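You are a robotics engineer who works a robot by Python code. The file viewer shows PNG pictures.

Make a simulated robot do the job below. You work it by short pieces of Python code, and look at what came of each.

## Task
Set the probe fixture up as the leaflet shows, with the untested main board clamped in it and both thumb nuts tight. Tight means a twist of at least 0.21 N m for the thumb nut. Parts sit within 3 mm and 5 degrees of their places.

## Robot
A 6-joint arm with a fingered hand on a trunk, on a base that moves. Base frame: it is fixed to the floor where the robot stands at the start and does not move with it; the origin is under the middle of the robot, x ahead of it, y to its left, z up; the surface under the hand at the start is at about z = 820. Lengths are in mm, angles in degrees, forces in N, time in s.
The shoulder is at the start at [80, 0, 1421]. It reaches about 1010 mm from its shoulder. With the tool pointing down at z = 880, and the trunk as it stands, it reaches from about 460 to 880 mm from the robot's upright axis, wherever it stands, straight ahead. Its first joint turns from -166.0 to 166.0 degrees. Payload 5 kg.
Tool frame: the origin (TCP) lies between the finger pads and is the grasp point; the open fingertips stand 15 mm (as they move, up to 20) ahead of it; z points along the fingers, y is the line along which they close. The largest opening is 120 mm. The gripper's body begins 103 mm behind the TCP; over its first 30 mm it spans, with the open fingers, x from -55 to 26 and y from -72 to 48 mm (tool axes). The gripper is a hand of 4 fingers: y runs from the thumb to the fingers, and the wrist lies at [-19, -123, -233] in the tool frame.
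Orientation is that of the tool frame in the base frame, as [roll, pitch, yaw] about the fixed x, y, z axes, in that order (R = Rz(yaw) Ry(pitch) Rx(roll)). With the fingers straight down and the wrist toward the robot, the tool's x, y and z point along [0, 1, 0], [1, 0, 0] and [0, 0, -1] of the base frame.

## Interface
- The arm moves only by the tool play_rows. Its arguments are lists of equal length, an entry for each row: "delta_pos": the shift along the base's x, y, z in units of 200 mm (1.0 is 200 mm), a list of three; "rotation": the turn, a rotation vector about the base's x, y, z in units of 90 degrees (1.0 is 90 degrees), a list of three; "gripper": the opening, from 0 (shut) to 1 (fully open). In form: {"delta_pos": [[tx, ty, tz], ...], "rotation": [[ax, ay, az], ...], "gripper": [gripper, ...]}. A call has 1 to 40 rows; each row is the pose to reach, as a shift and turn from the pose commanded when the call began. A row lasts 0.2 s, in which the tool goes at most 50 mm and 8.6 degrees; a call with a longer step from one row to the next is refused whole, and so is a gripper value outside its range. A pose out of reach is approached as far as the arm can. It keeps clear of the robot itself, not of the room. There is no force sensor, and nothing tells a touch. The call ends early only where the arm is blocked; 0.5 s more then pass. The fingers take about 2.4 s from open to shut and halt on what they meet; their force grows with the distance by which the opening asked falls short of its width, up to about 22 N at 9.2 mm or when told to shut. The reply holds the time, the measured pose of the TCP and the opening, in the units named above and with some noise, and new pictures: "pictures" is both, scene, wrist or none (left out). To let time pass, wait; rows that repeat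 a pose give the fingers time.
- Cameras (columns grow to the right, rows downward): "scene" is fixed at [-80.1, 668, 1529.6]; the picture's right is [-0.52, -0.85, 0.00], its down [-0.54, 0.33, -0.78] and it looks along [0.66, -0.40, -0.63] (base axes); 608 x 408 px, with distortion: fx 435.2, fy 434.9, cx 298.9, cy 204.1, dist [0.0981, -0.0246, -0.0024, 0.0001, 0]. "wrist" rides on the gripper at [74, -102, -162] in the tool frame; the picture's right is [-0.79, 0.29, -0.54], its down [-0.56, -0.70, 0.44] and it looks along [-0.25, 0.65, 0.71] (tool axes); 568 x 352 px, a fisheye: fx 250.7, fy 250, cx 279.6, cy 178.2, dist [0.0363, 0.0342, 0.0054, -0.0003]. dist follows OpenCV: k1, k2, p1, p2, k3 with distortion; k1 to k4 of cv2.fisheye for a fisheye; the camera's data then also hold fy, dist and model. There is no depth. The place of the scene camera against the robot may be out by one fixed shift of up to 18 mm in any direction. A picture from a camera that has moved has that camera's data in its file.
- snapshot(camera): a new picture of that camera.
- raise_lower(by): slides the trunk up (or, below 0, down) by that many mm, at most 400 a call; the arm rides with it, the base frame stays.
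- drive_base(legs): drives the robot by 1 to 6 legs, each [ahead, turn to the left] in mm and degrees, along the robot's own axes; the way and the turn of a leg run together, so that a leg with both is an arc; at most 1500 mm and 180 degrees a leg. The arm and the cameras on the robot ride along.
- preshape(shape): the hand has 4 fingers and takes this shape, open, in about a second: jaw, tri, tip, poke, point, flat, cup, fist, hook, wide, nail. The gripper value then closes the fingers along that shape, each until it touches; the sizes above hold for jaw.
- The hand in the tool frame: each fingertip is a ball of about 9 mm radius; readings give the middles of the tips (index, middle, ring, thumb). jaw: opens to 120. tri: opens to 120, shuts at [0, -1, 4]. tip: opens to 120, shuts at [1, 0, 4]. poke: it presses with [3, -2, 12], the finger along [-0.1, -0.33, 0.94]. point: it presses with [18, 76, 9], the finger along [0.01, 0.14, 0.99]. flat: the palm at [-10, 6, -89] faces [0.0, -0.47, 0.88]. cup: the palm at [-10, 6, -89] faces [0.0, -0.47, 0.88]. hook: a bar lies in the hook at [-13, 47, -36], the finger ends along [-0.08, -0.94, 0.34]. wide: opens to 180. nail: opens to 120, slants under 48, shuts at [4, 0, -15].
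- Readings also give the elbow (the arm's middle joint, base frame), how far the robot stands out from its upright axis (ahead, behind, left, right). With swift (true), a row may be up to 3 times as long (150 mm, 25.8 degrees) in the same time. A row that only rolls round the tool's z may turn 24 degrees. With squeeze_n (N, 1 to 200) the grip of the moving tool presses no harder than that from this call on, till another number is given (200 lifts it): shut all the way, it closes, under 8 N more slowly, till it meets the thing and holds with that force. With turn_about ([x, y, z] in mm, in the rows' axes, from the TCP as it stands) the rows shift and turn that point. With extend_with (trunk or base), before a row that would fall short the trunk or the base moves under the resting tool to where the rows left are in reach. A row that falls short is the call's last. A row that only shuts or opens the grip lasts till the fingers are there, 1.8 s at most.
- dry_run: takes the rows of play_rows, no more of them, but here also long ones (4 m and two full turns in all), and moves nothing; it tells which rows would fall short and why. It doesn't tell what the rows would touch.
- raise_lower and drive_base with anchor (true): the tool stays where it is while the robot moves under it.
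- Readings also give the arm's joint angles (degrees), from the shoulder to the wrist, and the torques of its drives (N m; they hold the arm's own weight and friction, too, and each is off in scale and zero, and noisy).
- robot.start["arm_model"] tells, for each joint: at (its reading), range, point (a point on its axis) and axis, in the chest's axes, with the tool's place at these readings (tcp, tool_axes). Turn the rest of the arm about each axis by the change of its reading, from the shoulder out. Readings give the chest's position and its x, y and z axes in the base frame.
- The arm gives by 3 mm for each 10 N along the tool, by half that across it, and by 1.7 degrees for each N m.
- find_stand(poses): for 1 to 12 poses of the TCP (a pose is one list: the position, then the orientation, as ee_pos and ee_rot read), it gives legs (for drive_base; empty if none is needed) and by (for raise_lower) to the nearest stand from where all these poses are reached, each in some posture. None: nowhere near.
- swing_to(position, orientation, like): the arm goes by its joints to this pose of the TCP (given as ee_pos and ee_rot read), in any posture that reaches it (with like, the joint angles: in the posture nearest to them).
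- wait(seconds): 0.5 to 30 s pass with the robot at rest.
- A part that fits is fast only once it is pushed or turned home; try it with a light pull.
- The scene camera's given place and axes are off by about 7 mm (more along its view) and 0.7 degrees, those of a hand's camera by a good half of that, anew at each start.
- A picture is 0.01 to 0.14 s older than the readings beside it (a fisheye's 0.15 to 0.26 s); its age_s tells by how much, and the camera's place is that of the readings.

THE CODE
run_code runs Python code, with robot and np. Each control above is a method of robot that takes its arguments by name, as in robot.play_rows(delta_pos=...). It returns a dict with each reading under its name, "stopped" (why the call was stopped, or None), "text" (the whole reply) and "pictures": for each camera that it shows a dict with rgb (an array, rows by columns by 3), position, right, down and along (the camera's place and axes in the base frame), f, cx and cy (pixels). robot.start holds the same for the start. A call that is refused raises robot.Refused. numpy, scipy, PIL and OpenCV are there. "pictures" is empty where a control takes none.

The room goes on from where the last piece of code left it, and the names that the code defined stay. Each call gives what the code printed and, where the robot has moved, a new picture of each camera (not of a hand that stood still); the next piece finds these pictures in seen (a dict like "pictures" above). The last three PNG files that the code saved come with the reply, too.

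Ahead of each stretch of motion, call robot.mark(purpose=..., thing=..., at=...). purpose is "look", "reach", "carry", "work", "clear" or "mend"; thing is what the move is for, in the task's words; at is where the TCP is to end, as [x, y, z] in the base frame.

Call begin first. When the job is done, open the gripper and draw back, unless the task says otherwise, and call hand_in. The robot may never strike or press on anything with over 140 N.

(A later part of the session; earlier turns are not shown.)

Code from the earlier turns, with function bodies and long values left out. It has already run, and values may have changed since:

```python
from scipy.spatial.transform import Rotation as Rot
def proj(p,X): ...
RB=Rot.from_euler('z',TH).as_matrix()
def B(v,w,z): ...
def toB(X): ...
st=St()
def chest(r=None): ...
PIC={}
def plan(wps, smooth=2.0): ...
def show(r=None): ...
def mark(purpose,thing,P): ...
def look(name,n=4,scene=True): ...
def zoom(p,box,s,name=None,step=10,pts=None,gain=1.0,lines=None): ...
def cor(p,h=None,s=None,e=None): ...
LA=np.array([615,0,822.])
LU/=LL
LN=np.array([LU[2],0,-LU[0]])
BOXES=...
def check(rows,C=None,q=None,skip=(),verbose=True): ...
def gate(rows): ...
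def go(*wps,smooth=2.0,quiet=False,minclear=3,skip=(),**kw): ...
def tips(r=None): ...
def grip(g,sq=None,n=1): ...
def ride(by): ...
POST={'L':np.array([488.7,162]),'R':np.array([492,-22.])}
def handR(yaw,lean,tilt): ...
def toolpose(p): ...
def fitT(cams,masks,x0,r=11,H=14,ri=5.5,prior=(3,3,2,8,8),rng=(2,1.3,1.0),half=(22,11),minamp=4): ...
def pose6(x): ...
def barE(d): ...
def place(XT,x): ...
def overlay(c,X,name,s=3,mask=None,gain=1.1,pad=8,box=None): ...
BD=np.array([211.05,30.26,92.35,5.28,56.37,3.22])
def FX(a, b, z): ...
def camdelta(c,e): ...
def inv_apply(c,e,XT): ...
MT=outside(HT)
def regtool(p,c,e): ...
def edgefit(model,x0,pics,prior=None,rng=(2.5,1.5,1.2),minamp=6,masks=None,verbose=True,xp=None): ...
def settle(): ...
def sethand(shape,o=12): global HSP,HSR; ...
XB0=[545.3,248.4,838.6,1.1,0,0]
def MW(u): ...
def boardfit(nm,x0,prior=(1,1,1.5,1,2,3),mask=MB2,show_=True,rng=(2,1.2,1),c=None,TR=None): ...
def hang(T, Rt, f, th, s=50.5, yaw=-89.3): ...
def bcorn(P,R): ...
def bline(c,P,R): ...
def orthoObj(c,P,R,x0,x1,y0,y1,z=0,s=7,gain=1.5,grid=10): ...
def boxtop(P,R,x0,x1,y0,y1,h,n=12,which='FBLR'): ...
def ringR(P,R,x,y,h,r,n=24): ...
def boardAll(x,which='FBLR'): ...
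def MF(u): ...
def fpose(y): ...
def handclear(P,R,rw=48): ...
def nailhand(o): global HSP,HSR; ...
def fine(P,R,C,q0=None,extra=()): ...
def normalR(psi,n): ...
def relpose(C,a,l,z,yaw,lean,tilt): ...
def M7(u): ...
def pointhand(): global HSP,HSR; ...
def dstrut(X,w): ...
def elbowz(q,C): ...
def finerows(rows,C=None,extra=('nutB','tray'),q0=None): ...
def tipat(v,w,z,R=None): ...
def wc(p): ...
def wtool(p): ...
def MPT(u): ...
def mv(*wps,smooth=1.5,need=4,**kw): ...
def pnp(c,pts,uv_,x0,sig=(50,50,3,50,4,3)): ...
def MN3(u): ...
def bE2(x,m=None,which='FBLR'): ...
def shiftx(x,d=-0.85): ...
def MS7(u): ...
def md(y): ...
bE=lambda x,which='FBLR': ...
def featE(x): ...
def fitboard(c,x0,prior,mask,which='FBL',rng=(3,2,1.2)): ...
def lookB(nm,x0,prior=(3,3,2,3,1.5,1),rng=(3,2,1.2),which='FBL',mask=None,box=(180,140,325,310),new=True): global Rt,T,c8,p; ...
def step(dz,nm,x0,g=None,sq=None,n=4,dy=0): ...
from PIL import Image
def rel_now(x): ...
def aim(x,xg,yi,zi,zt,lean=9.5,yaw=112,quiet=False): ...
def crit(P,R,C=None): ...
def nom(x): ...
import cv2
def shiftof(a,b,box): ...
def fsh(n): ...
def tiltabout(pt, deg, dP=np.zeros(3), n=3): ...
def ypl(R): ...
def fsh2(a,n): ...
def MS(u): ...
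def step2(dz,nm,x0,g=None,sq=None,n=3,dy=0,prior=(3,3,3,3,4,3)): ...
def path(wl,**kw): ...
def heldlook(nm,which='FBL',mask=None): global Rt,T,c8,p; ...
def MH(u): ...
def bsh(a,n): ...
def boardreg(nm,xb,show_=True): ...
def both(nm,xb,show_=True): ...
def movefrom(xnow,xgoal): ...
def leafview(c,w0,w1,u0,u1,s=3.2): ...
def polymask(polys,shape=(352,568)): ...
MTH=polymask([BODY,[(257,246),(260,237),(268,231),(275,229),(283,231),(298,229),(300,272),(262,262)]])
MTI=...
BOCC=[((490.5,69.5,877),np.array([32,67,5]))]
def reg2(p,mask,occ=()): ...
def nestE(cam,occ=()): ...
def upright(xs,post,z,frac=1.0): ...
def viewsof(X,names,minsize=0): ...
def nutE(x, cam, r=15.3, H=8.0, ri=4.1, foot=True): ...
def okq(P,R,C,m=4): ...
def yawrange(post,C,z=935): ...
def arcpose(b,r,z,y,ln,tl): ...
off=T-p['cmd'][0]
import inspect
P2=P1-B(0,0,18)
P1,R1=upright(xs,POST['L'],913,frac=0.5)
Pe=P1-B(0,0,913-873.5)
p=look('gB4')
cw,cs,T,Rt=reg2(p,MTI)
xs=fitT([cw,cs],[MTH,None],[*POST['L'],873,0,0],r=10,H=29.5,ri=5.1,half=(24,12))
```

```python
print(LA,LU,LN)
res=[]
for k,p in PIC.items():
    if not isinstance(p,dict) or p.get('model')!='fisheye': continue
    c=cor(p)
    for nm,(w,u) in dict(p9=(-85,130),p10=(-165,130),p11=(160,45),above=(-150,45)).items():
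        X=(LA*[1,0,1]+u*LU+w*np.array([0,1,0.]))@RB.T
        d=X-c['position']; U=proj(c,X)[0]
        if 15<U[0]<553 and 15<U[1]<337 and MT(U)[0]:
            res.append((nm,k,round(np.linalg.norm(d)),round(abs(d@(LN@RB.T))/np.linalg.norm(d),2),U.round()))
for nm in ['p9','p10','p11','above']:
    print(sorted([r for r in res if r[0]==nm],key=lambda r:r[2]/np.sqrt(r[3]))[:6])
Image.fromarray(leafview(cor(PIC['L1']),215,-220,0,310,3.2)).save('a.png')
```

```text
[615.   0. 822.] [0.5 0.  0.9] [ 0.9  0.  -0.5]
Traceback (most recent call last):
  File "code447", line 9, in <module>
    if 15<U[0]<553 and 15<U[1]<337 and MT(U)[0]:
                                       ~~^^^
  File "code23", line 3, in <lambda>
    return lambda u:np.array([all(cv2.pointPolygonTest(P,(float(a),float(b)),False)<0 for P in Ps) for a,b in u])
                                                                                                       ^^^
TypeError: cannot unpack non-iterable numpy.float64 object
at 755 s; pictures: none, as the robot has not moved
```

```python
res=[]
for k,p in PIC.items():
    if not isinstance(p,dict) or p.get('model')!='fisheye': continue
    c=cor(p)
    for nm,(w,u) in dict(p9=(-85,130),p10=(-165,130),p11=(160,45),above=(-150,45)).items():
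        X=(LA*[1,0,1]+u*LU+w*np.array([0,1,0.]))@RB.T
        d=X-c['position']; U=proj(c,X)
        if 15<U[0,0]<553 and 15<U[0,1]<337 and MT(U)[0]:
            res.append((nm,k,round(np.linalg.norm(d)),round(float(abs(d@(LN@RB.T))/np.linalg.norm(d)),2),U[0].round().tolist()))
best={}
for nm in ['p9','p10','p11','above']:
    best[nm]=sorted([r for r in res if r[0]==nm],key=lambda r:r[2]/np.sqrt(r[3]))[:6]; print(best[nm])
Image.fromarray(leafview(cor(PIC['L1']),215,-220,0,310,3.2)).save('a.png')
```

```text
[('p9', 'K2', 177, 0.99, [108.0, 16.0]), ('p9', 'K1', 190, 1.0, [105.0, 60.0]), ('p9', 'Y4', 213, 0.96, [296.0, 31.0]), ('p9', 'Y3', 220, 0.98, [285.0, 55.0]), ('p9', 'R1', 228, 0.88, [195.0, 18.0]), ('p9', 'R4', 238, 0.87, [205.0, 21.0])]
code448:12: RuntimeWarning: divide by zero encountered in scalar divide
  best[nm]=sorted([r for r in res if r[0]==nm],key=lambda r:r[2]/np.sqrt(r[3]))[:6]; print(best[nm])
[('p10', 'R3', 186, 0.97, [295.0, 42.0]), ('p10', 'R2', 187, 0.97, [298.0, 43.0]), ('p10', 'R1', 202, 0.99, [268.0, 77.0]), ('p10', 'K2', 198, 0.89, [227.0, 23.0]), ('p10', 'R4', 211, 0.99, [272.0, 80.0]), ('p10', 'K1', 209, 0.91, [213.0, 56.0])]
[('p11', 'Wh10', 174, 0.73, [54.0, 249.0]), ('p11', 'Wh9', 178, 0.73, [53.0, 247.0]), ('p11', 'Wh5', 186, 0.75, [59.0, 234.0]), ('p11', 'Rd1', 170, 0.62, [94.0, 174.0]), ('p11', 'Rd4', 175, 0.65, [92.0, 180.0]), ('p11', 'Y8', 200, 0.84, [20.0, 214.0])]
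[('above', 'R3', 195, 0.92, [203.0, 115.0]), ('above', 'R2', 196, 0.92, [205.0, 116.0]), ('above', 'K2', 203, 0.87, [203.0, 133.0]), ('above', 'R1', 223, 0.9, [191.0, 144.0]), ('above', 'K1', 224, 0.84, [195.0, 157.0]), ('above', 'R4', 232, 0.9, [196.0, 141.0])]
at 755 s; pictures: a.png
```

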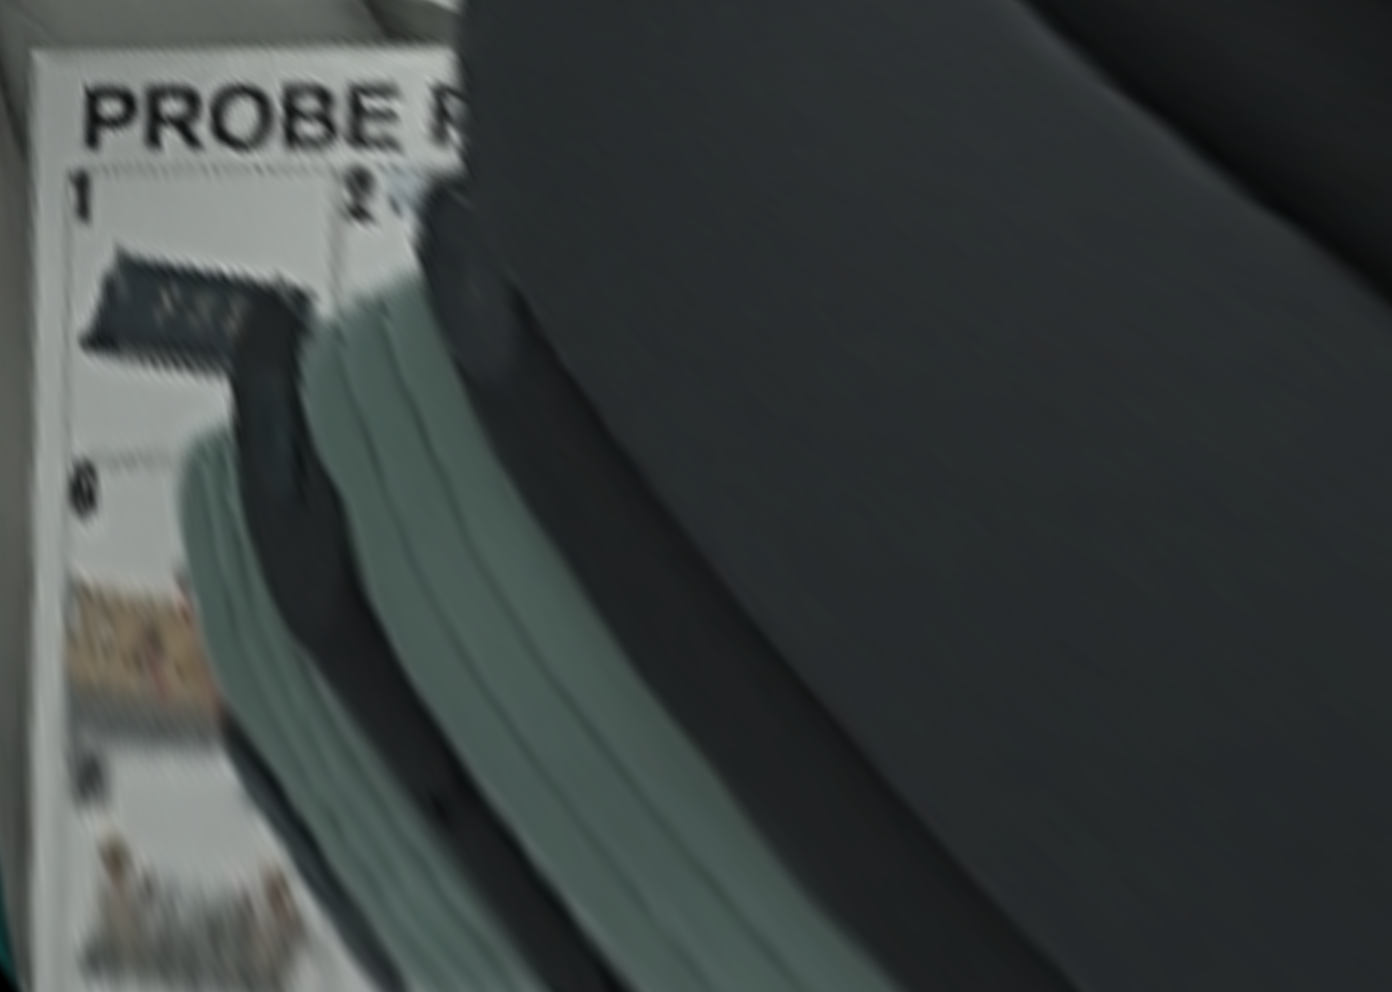

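```python
Image.fromarray(leafview(cor(PIC['K1']),50,-220,0,175,5)).save('a.png')
Image.fromarray(np.hstack([leafview(cor(PIC['Wh10']),210,110,0,90,7),leafview(cor(PIC['Rd1']),210,110,0,90,7)])).save('b.png')
Image.fromarray(leafview(cor(PIC['R1']),-30,-220,0,175,6)).save('c.png')
```

```text
at 755 s; pictures: a.png, b.png, c.png
```

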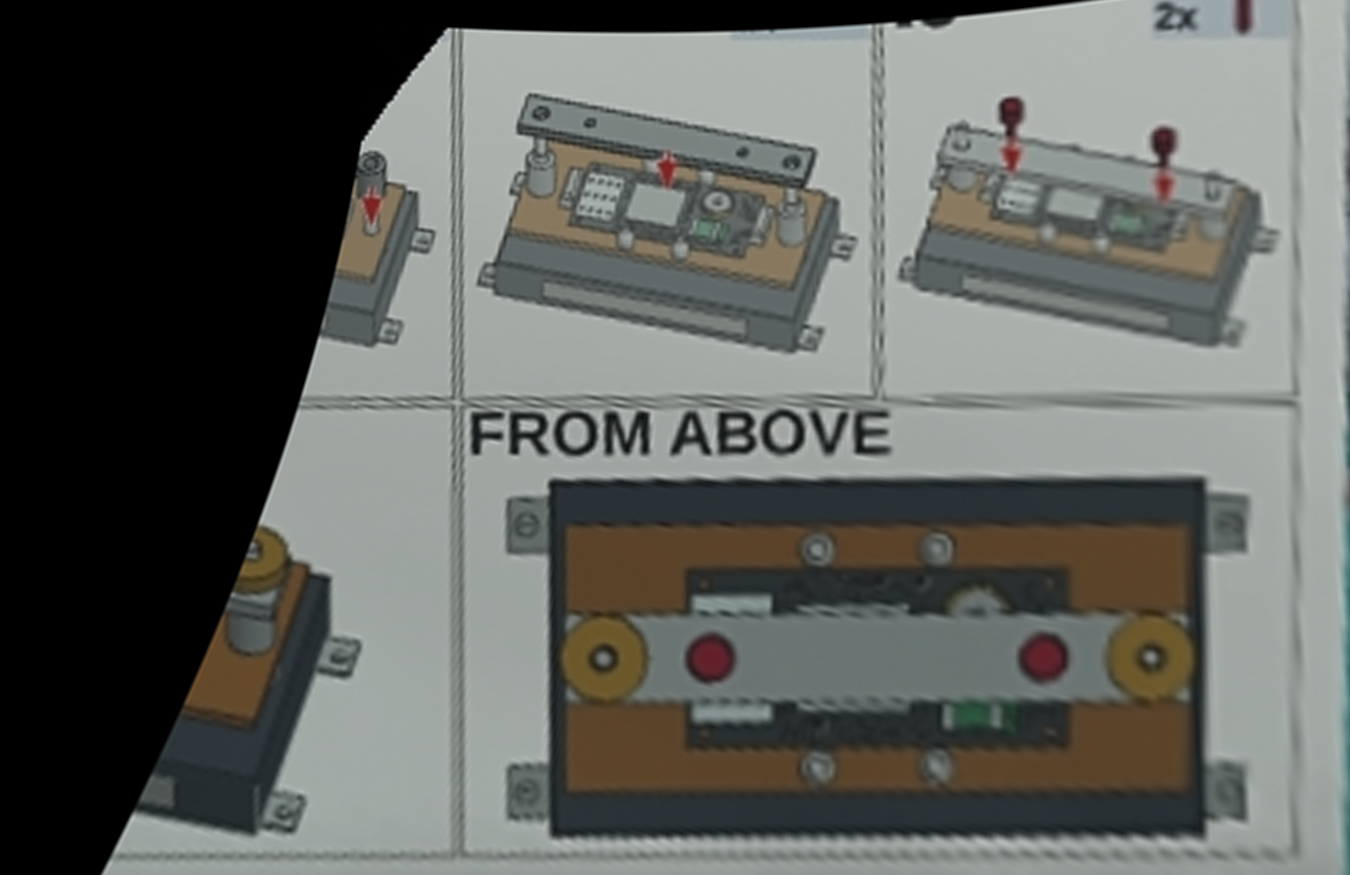

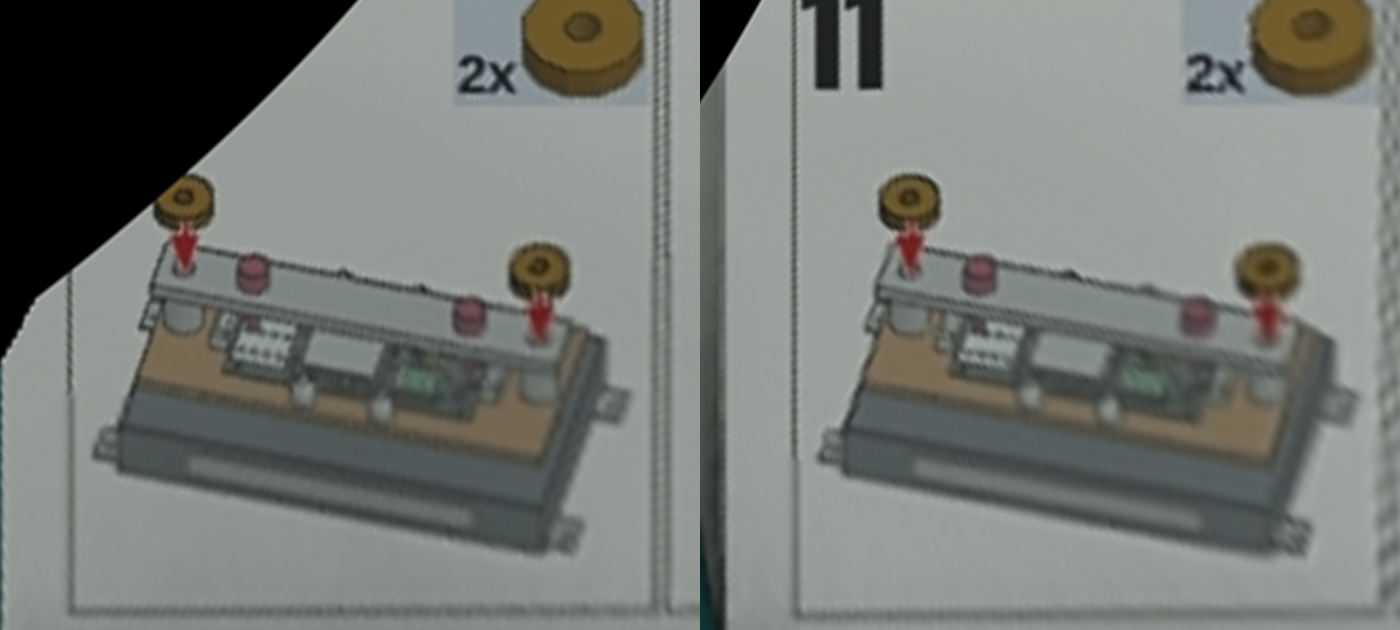

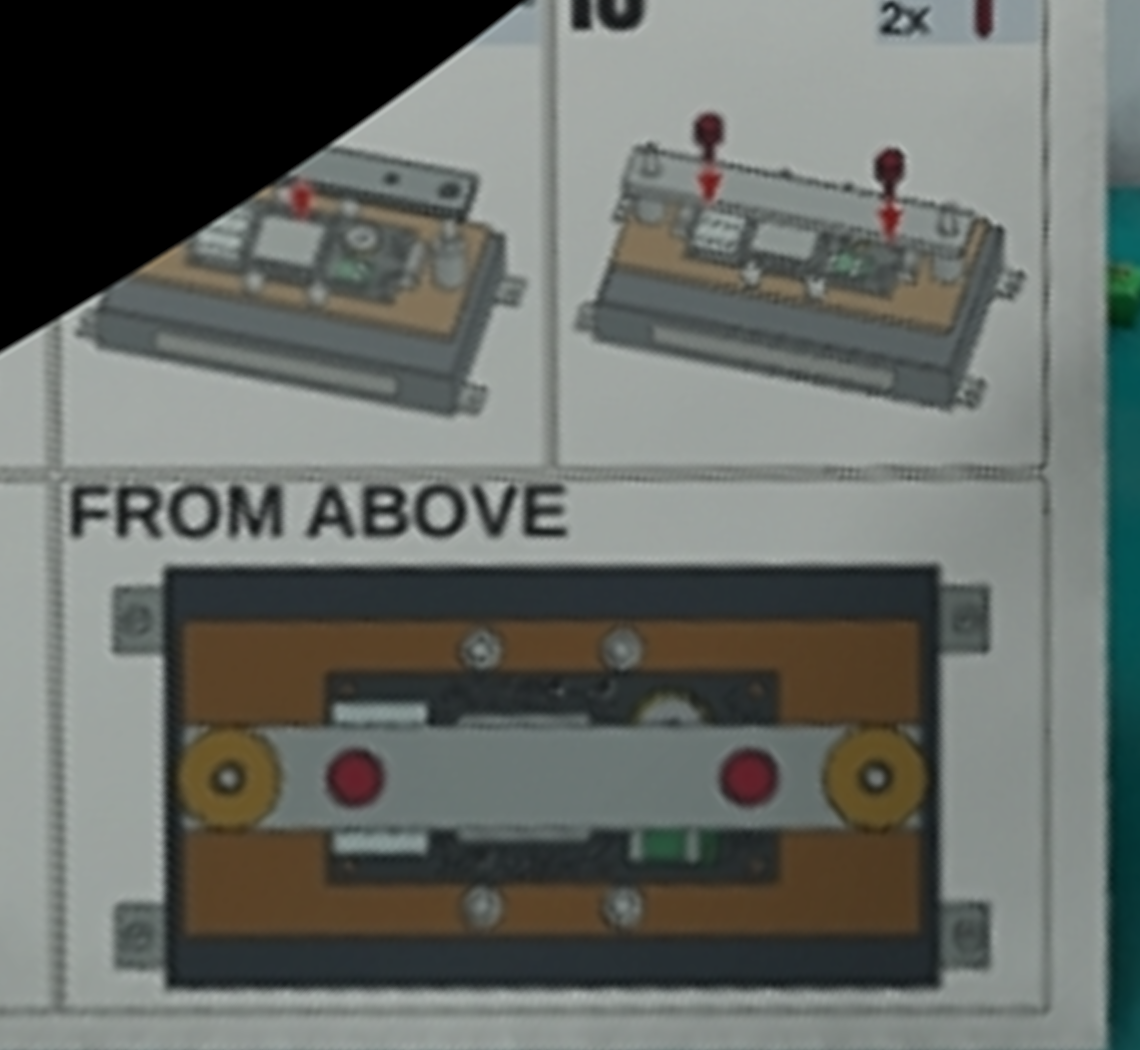

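```python
p=PIC['gB4']
cw,cs,T,Rt=reg2(p,MTI)
E=barE(BD)
xb=edgefit(lambda x:[place(E,np.r_[x,0,0])]*2,XB0[:4],[cw,cs],[4,4,1,2],rng=(3,2,1.2,1),masks=[MTI,None],minamp=4)
overlay(cw,place(E,np.r_[xb,0,0])[0],'a.png',7); overlay(cs,place(E,np.r_[xb,0,0])[0],'b.png',8)
C0=chest(); print(toB(C0[:3,3]))
for z in (1357,1400,1440,1480,1520):
    C=C0.copy(); C[2,3]=z
    print(z)
    for nm,P,R in [('pick91',B(545,248,839),handR(91,-4,0)),('pick91 up',B(545,248,950),handR(91,-4,0)),('pick-89',B(545,248,839),handR(-89,-4,0)),('place0',B(490.7,69.8,910),handR(1,-4,0)),('place0up',B(490.7,69.8,955),handR(1,-4,0)),
        ('r1',B(741,268,855),handR(-15,0,0)),('r2',B(831,270,855),handR(-15,0,0)),('r1 15',B(741,268,855),handR(15,0,0)),('r2 15',B(831,270,855),handR(15,0,0))]:
        print('   ',nm,[q.round().tolist() for q in okq(P,R,C)])
```

```text
ew [ 0.3 -0.1 -3.2  0.1 -0.1  0. ] es [ 0.   0.5 -0.2] tool-cmd [ 1.9 -1.  -3. ]
fit [544.98, 247.56, 838.46, 0.48] n [220, 224] mad px 0.12
[ -18.2   64.1 1358. ]
1357
    pick91 [[54.0, 27.0, 0.0, 80.0, 39.0, -107.0, -78.0], [54.0, 27.0, 0.0, 80.0, -141.0, 107.0, 102.0]]
    pick91 up []
    pick-89 []
    place0 [[70.0, 4.0, 0.0, 126.0, 13.0, -95.0, -10.0]]
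    place0up [[70.0, 8.0, 0.0, 130.0, 14.0, -103.0, -8.0]]
    r1 [[39.0, 36.0, 0.0, 68.0, -18.0, -71.0, 31.0]]
    r2 [[41.0, 57.0, 0.0, 25.0, -21.0, -51.0, 37.0], [41.0, 57.0, 0.0, 25.0, 159.0, 51.0, -143.0]]
    r1 15 [[46.0, 35.0, 0.0, 68.0, 4.0, -67.0, -7.0]]
    r2 15 [[46.0, 57.0, 0.0, 27.0, 6.0, -47.0, -10.0]]
1400
    pick91 [[54.0, 26.0, 0.0, 74.0, 38.0, -102.0, -83.0], [54.0, 26.0, 0.0, 74.0, -142.0, 102.0, 97.0]]
    pick91 up []
    pick-89 []
    place0 [[70.0, 1.0, 0.0, 121.0, 13.0, -87.0, -12.0]]
    place0up [[70.0, 4.0, 0.0, 126.0, 13.0, -95.0, -10.0]]
    r1 [[39.0, 35.0, 0.0, 61.0, -19.0, -64.0, 33.0]]
    r2 []
    r1 15 [[46.0, 35.0, 0.0, 62.0, 5.0, -60.0, -8.0]]
    r2 15 []
1440
    pick91 [[54.0, 26.0, 0.0, 67.0, 37.0, -96.0, -87.0], [54.0, 26.0, 0.0, 67.0, -143.0, 96.0, 93.0]]
    pick91 up [[54.0, 28.0, 0.0, 83.0, 40.0, -110.0, -75.0], [54.0, 28.0, 0.0, 83.0, -140.0, 110.0, 105.0]]
    pick-89 [[27.0, 23.0, 0.0, 72.0, -36.0, -106.0, 110.0], [27.0, 23.0, 0.0, 72.0, 144.0, 106.0, -70.0]]
    place0 [[70.0, -1.0, 0.0, 116.0, 13.0, -80.0, -14.0]]
    place0up [[70.0, 1.0, 0.0, 122.0, 13.0, -88.0, -12.0]]
    r1 [[39.0, 36.0, 0.0, 54.0, -21.0, -58.0, 36.0], [39.0, 36.0, 0.0, 54.0, 159.0, 58.0, -144.0]]
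    r2 []
    r1 15 [[46.0, 35.0, 0.0, 55.0, 5.0, -53.0, -8.0]]
    r2 15 []
1480
    pick91 [[54.0, 27.0, 0.0, 59.0, 37.0, -91.0, -91.0], [54.0, 27.0, 0.0, 59.0, -143.0, 91.0, 89.0]]
    pick91 up [[54.0, 26.0, 0.0, 78.0, 39.0, -106.0, -80.0], [54.0, 26.0, 0.0, 78.0, -141.0, 106.0, 100.0]]
    pick-89 [[27.0, 23.0, 0.0, 64.0, -35.0, -100.0, 115.0], [27.0, 23.0, 0.0, 64.0, 145.0, 100.0, -65.0]]
    place0 [[70.0, -3.0, 0.0, 111.0, 14.0, -74.0, -15.0]]
    place0up [[70.0, -1.0, 0.0, 117.0, 13.0, -81.0, -13.0]]
    r1 [[39.0, 37.0, 0.0, 43.0, -23.0, -50.0, 40.0], [39.0, 37.0, 0.0, 43.0, 157.0, 50.0, -140.0]]
    r2 []
    r1 15 [[46.0, 37.0, 0.0, 45.0, 6.0, -45.0, -9.0]]
    r2 15 []
1520
    pick91 [[54.0, 29.0, 0.0, 48.0, 37.0, -84.0, -96.0], [54.0, 29.0, 0.0, 48.0, -143.0, 84.0, 84.0]]
    pick91 up [[54.0, 26.0, 0.0, 72.0, 38.0, -101.0, -84.0], [54.0, 26.0, 0.0, 72.0, -142.0, 101.0, 96.0]]
    pick-89 [[27.0, 25.0, 0.0, 55.0, -35.0, -94.0, 119.0], [27.0, 25.0, 0.0, 55.0, 145.0, 94.0, -61.0]]
    place0 [[70.0, -4.0, 0.0, 105.0, 14.0, -67.0, -17.0]]
    place0up [[70.0, -3.0, 0.0, 112.0, 14.0, -74.0, -15.0]]
    r1 [[39.0, 43.0, 0.0, 26.0, -28.0, -39.0, 47.0], [39.0, 43.0, 0.0, 26.0, 152.0, 39.0, -133.0]]
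    r2 []
    r1 15 [[46.0, 42.0, 0.0, 28.0, 7.0, -33.0, -11.0]]
    r2 15 []
at 755 s; pictures: a.png, b.png
```

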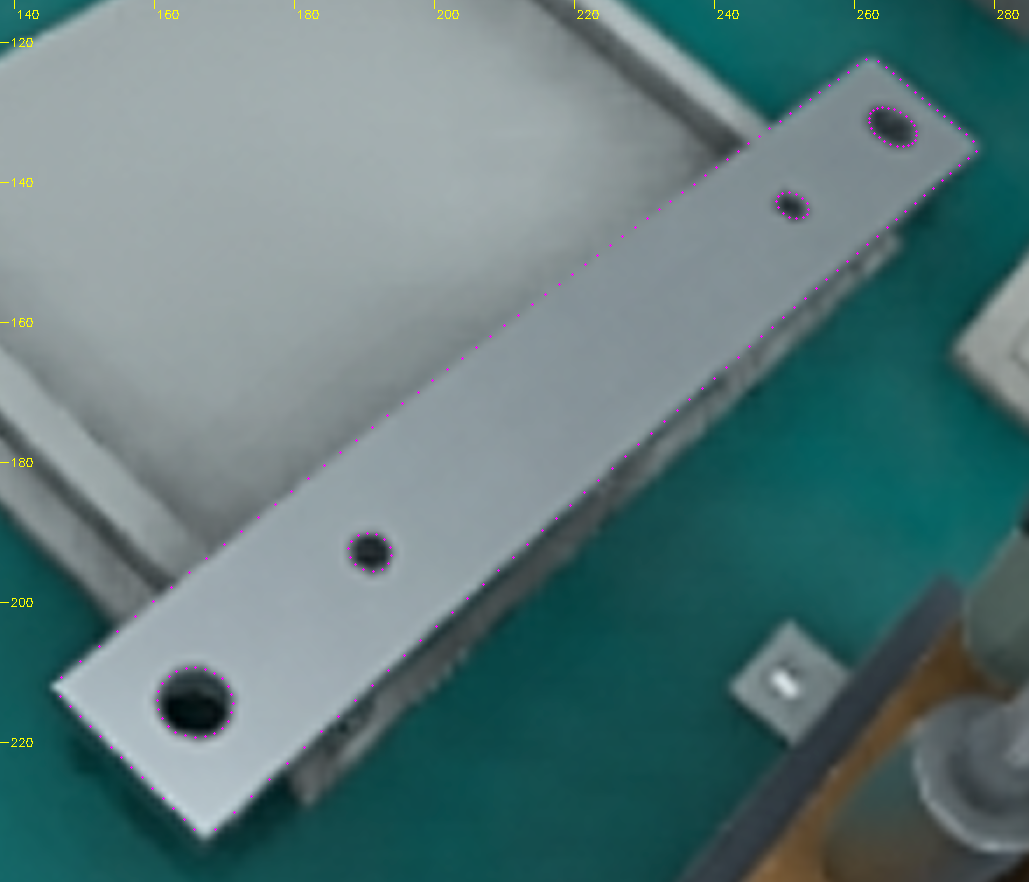

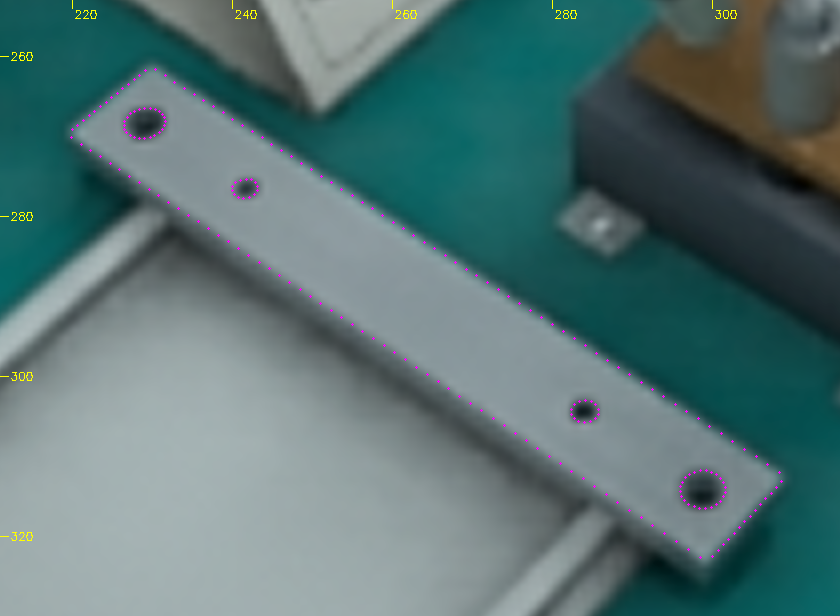

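```python
BOXES['spL']=([478,152,872],[499,173,903])
mark('clear','grey spacer',st.P+B(0,0,85))
ride(85)
RBar=handR(90+xb[3],-4,0)
Pb=B(xb[0],xb[1],834.5)-RBar@np.array([-2,0,6.5])-off
mark('reach','grey bar',Pb)
st.r=robot.preshape(shape='jaw'); st.g=1; sethand('jaw',120); show()
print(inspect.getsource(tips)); tips()
rows=plan([dict(P=Pb+B(-10,-15,105),R=RBar@Rot.from_euler('z',15,degrees=True).as_matrix(),g=0.6),dict(P=Pb+B(0,0,35),R=RBar,g=0.4,v=30)])
check(rows); gate(rows)
```

```text
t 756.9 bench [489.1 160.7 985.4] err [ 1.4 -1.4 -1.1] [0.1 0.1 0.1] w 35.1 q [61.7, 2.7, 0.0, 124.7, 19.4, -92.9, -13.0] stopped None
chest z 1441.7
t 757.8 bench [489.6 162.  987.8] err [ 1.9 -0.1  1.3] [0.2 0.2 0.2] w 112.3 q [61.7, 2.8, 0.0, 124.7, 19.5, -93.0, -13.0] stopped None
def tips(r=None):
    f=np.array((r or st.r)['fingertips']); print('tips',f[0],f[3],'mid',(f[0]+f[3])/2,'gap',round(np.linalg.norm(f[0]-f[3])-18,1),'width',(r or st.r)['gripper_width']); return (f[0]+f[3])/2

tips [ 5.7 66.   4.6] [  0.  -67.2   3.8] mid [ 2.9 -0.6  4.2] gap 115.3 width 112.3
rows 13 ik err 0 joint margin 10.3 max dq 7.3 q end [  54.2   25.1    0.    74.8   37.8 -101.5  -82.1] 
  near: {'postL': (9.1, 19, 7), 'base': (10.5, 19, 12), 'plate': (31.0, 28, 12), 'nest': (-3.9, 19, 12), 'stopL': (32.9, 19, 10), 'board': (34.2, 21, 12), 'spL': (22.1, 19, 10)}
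at 758 s; pictures: scene, wrist
```

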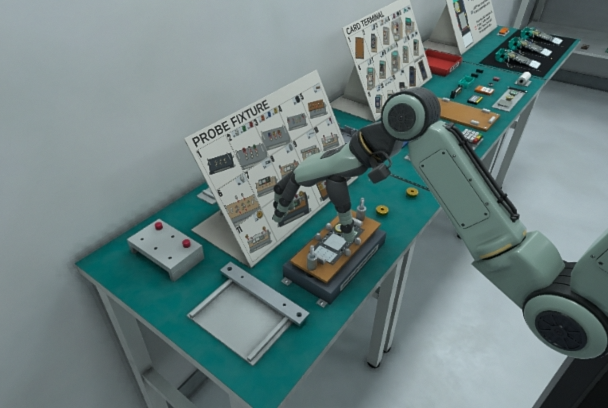

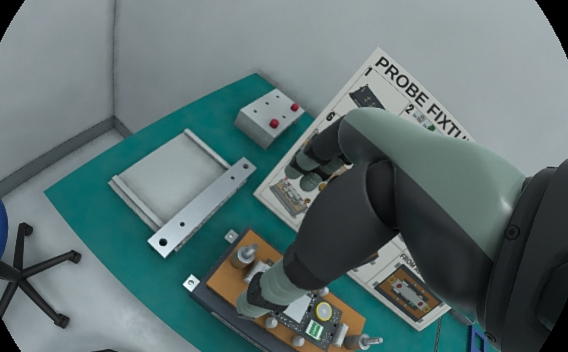

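```python
sethand('jaw',60)
wps=[dict(P=Pb+B(-8,-8,110),R=RBar@Rot.from_euler('z',12,degrees=True).as_matrix(),g=0.45),dict(P=Pb+B(0,0,28),R=RBar,g=0.42,v=30)]
check(plan(wps+[dict(P=Pb)]))
go(*wps)
settle(); tips()
p=look('bar1')
print([ (R@0 if False else None) for R in []])
f=np.array(st.r['fingertips']); print(f)
Image.fromarray(p['rgb'].astype(np.uint8)).resize((1136,704),Image.BICUBIC).save('a.png')
```

```text
rows 14 ik err 0 joint margin 9.3 max dq 6.9 q end [ 54.2  25.    0.   69.1  37.3 -96.9 -85.7] 
  near: {'postL': (22.2, 19, 5), 'base': (12.6, 21, 13), 'plate': (-4.0, 28, 13), 'bar': (9.6, 19, 13), 'nest': (16.9, 21, 12), 'table': (7.0, 28, 13)}
rows 14 ik err 0 joint margin 9.1 max dq 6.3 q end [  54.2   25.     0.    73.8   37.7 -100.6  -82.8] 
  near: {'postL': (22.6, 19, 5), 'base': (22.3, 19, 13), 'plate': (24.0, 28, 13), 'bar': (23.7, 19, 13), 'nest': (20.8, 21, 13)}
t 761.2 bench [541.4 249.3 871.4] err [-0.6 -0.2 -0.5] [-0.2  0.2  0.1] w 49.6 q [54.1, 25.3, 0.0, 73.6, 37.5, -100.8, -82.8] stopped None
tips [ 8.  34.2  4.6] [ -0.2 -35.8   2.7] mid [ 3.9 -0.8  3.6] gap 52.5 width 50.8
[]
[[  8.   34.2   4.6]
 [-13.7  34.8   5.2]
 [-35.2  35.5  -0.2]
 [ -0.2 -35.8   2.7]]
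at 762 s; pictures: scene, wrist, a.png
```

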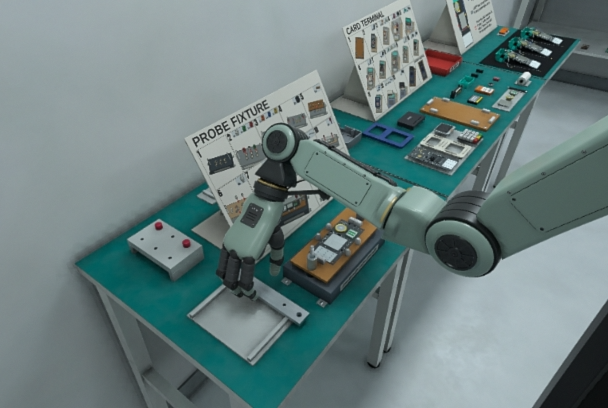

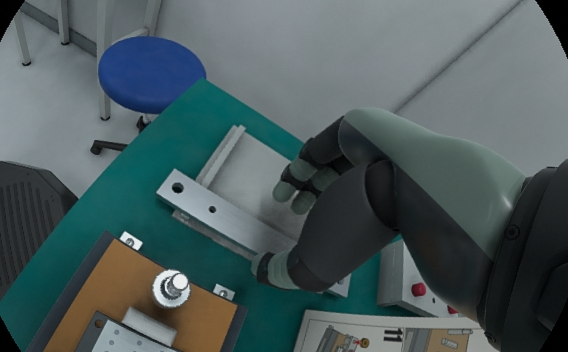

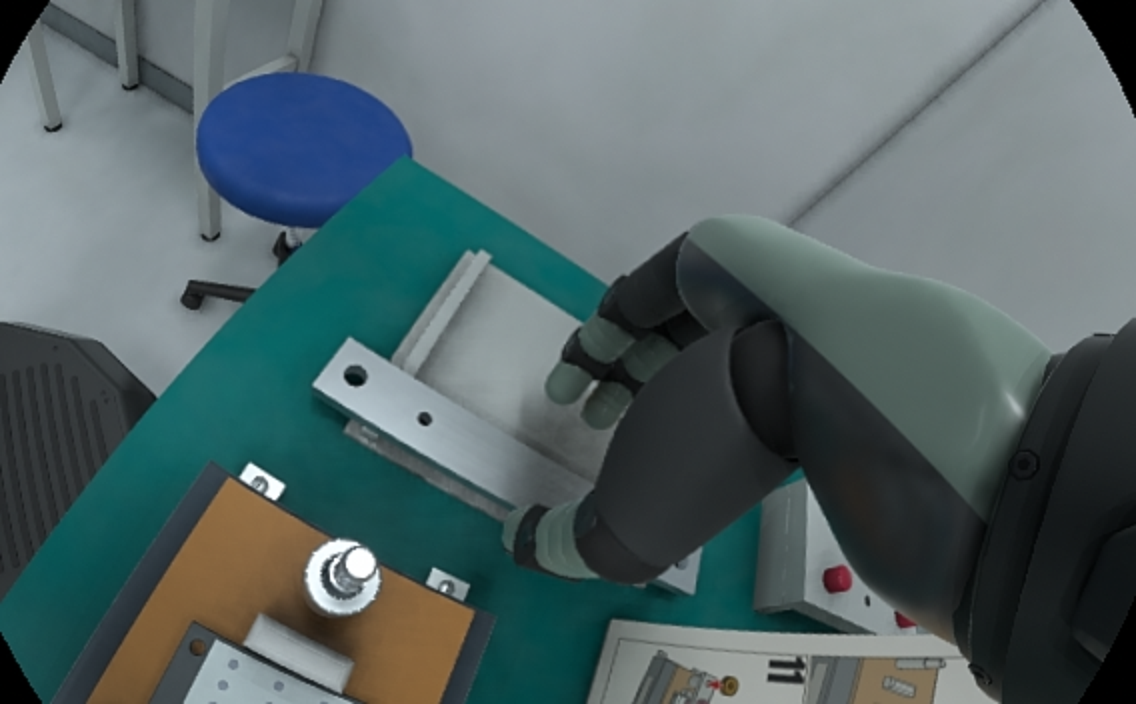

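```python
p=PIC['bar1']
MB=polymask([[(340,115),(300,150),(272,190),(275,205),(300,218),(298,240),(270,250),(250,258),(252,280),(300,292),(325,293),(395,235),(430,275),(480,320),(500,352),(568,352),(568,160),(520,170),(400,115),(360,105)]])
c=cor(p); X,Tt=nestE(c['position'],BOCC); XT=(X,Tt)
e=edgefit(lambda e:[inv_apply(c,e,XT)],np.array([0,0,-2,0,0,0.]),[c],[3,3,3,.15,.15,.15],rng=(4,2.5,1.3,1),masks=[MB],minamp=4)
cw=camdelta(c,e); T,Rt=regtool(p,c,e); print('tool-cmd',toB(T-st.P))
xb1=edgefit(lambda x:[place(E,np.r_[x,0,0])],xb,[cw],[4,4,3,2],rng=(3,2,1.2,1),masks=[MB],minamp=4)
Pc,Rc=pose6(np.r_[xb1,0,0]); print('bar in tool',Rt.T@(Pc-T))
im=zoom(cw,(130,130,400,330),5,gain=1.2)
for u in proj(cw,place(E,np.r_[xb1,0,0])[0]): cv2.circle(im,(int((u[0]-130)*5),int((u[1]-130)*5)),1,(255,0,255),-1)
for dx,col in ((-2,(255,255,0)),(-12,(0,255,0)),(8,(255,0,0))):
    Pt=T+Rt@np.array([dx,0,0.5])
    for u in proj(cw,Pt+E[0]@Rc.T): cv2.circle(im,(int((u[0]-130)*5),int((u[1]-130)*5)),1,col,-1)
Image.fromarray(im).save('a.png')
Image.fromarray(PIC['P8']['rgb'].astype(np.uint8)).resize((1136,704),Image.BICUBIC).save('b.png')
```

```text
fit [-2.0, 0.38, -2.0, 0.08, 0.01, -0.04] n [72] mad px 0.11
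tool-cmd [ 0.3  0.1 -1. ]
fit [545.21, 247.73, 839.82, 0.35] n [151] mad px 0.11
bar in tool [-5.  -1.8 30.9]
at 762 s; pictures: a.png, b.png
```

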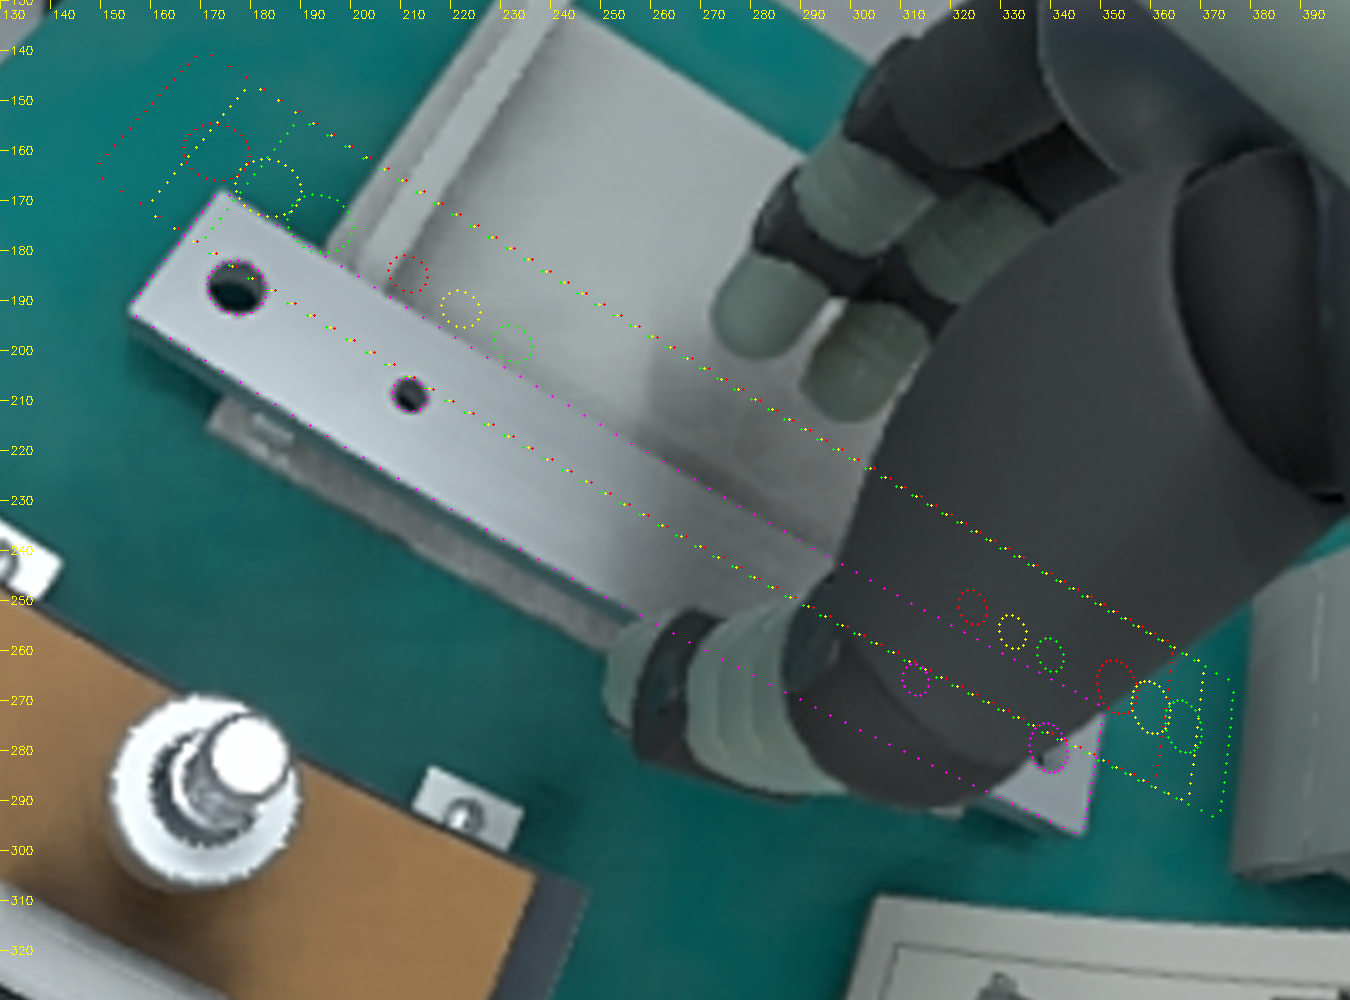

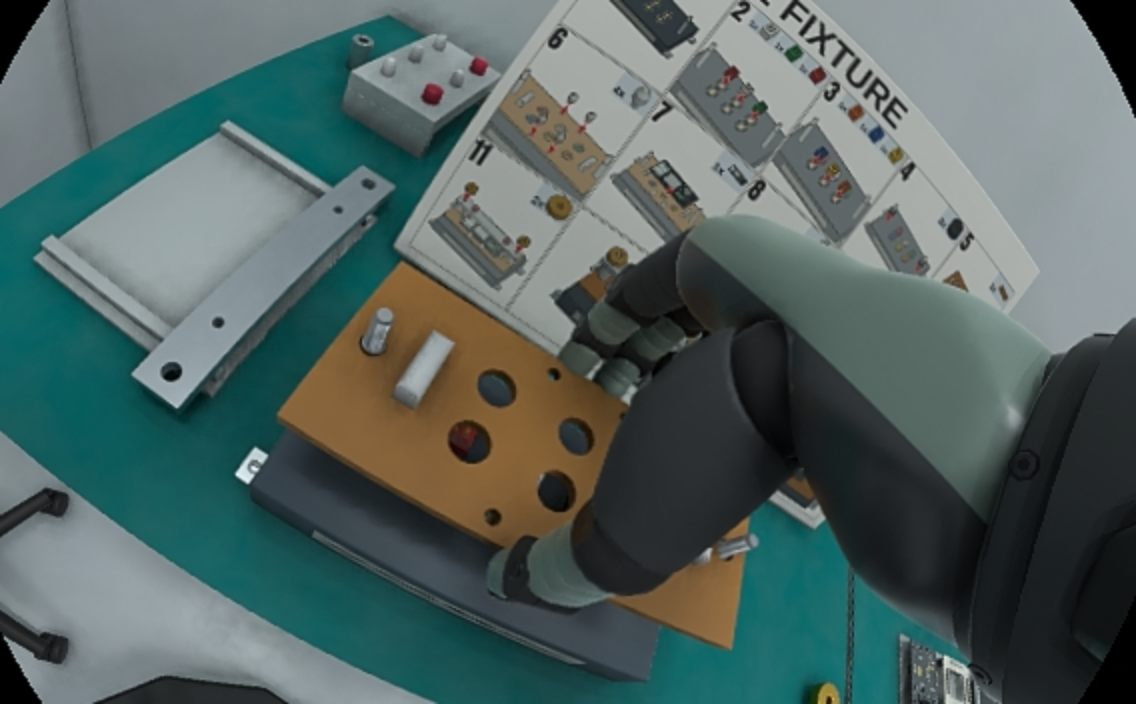

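```python
print('yaw diff',np.degrees(np.arctan2((Rt.T@Rc[:,0])[1],-(Rt.T@Rc[:,0])[0])), Rt.T@Rc[:,0], Rt.T@Rc[:,2])
d=Pc-(T+Rt@np.array([-4,-0.6,-0.6])); print(toB(d))
go(dict(P=st.P+d,g=0.36,v=14),skip=('bar','plate'))
grip(0,sq=16)
print(np.array(st.r['fingertips']))
p=look('bar2')
Image.fromarray(p['rgb'].astype(np.uint8)).resize((1136,704),Image.BICUBIC).save('a.png')
```

```text
yaw diff -0.23296212401208863 [-1.  -0.  -0.1] [ 0.1 -0.  -1. ]
[ -1.1  -1.3 -31.5]
rows 5 ik err 0 joint margin 14.7 max dq 1.8 q end [ 54.3  24.9   0.   68.8  37.2 -96.6 -86.1] 
  near: {'base': (10.5, 21, 4), 'nest': (15.6, 21, 3), 'table': (3.5, 28, 4)}
t 763.0 bench [542.9 248.  840.1] err [ 2.1 -0.2 -0.4] [-0.1 -0.   0. ] w 43.6 q [54.2, 25.2, 0.0, 68.4, 37.1, -96.6, -86.1] stopped None
t 764.5 bench [542.9 248.  840.1] err [ 2.1 -0.2 -0.4] [-0.1 -0.1  0. ] w 23.0 q [54.2, 25.2, 0.0, 68.5, 37.1, -96.6, -86.1] stopped None
[[  8.4  20.1   5.5]
 [-14.4  19.9   3.5]
 [-35.9  18.1   1.5]
 [  1.1 -24.    3.8]]
at 765 s; pictures: scene, wrist, a.png
```

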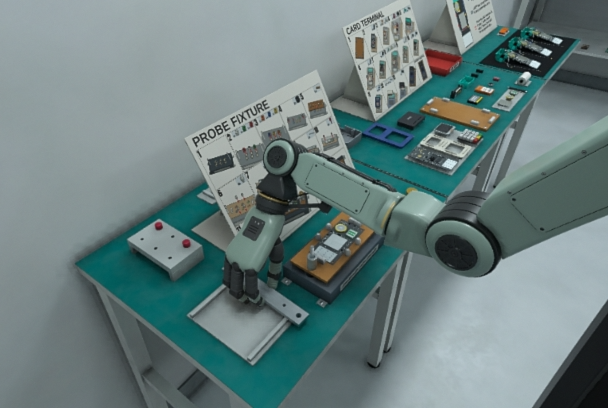

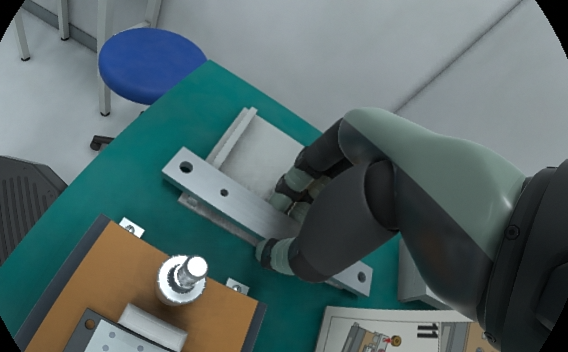

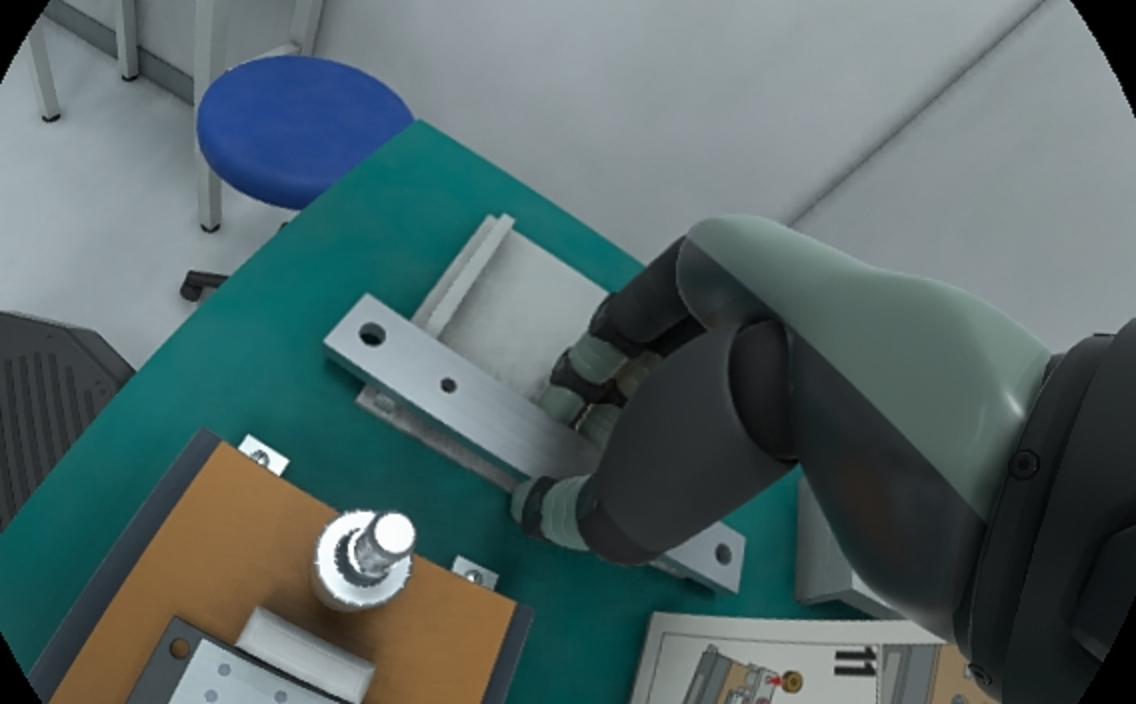

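```python
MB=polymask([[(340,115),(300,150),(275,180),(268,203),(290,216),(302,222),(297,236),(265,236),(253,246),(255,263),(285,277),(320,286),(395,232),(430,275),(480,320),(500,352),(568,352),(568,160),(520,170),(400,115),(360,105)]])
def barintool(p,x0=None,show_=True):
    c=cor(p); T,Rt=toolpose(p)
    if x0 is None:
        P0=T+Rt@barintool.rel[0]; R0=Rt@barintool.rel[1]
        x0=np.r_[toB(P0),Rot.from_matrix(RB.T@R0).as_euler('ZXY',degrees=True)]
    x=edgefit(lambda x:[place(E,x)],x0,[c],[5,5,5,3,4,3],rng=(3,2,1.2,1),masks=[MB],minamp=4)
    P,R=pose6(x); barintool.rel=(Rt.T@(P-T),Rt.T@R)
    print('bar in tool',barintool.rel[0].round(2).tolist(),'long',barintool.rel[1][:,0].round(4).tolist(),'normal',barintool.rel[1][:,2].round(4).tolist())
    if show_: overlay(c,place(E,x)[0],'a.png',5,MB)
    return x
x=barintool(PIC['bar2'],np.r_[xb1+[2,0,2,0],0,0])
Pe=FX(0,0,910)
mark('carry','grey bar',Pe)
go(dict(P=st.P+B(0,0,25),v=10),skip=('bar','plate'))
p=look('bar3'); x=barintool(p)
```

```text
fit [544.88, 245.27, 840.84, -1.57, -0.27, 0.19] n [163] mad px 0.12
bar in tool [-3.04, -2.43, -1.07] long [-0.9971, -0.0373, -0.0664] normal [0.0664, 0.0011, -0.9978]
rows 5 ik err 0 joint margin 15.0 max dq 1.4 q end [  54.3   24.8    0.    73.    37.6 -100.   -83.5] 
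  near: {'base': (11.0, 21, 0), 'nest': (15.5, 21, 0), 'table': (5.7, 28, 0)}
t 765.8 bench [542.1 246.5 865.4] err [ 1.2 -1.7 -0.1] [-0.1 -0.1  0. ] w 22.4 q [54.3, 25.0, 0.0, 72.9, 37.4, -100.1, -83.6] stopped None
fit [543.83, 244.54, 865.1, -2.3, 0.02, -0.33] n [159] mad px 0.11
bar in tool [-3.1, -2.47, -0.89] long [-0.9959, -0.0499, -0.0753] normal [0.0755, -0.003, -0.9971]
at 766 s; pictures: scene, wrist, a.png
```

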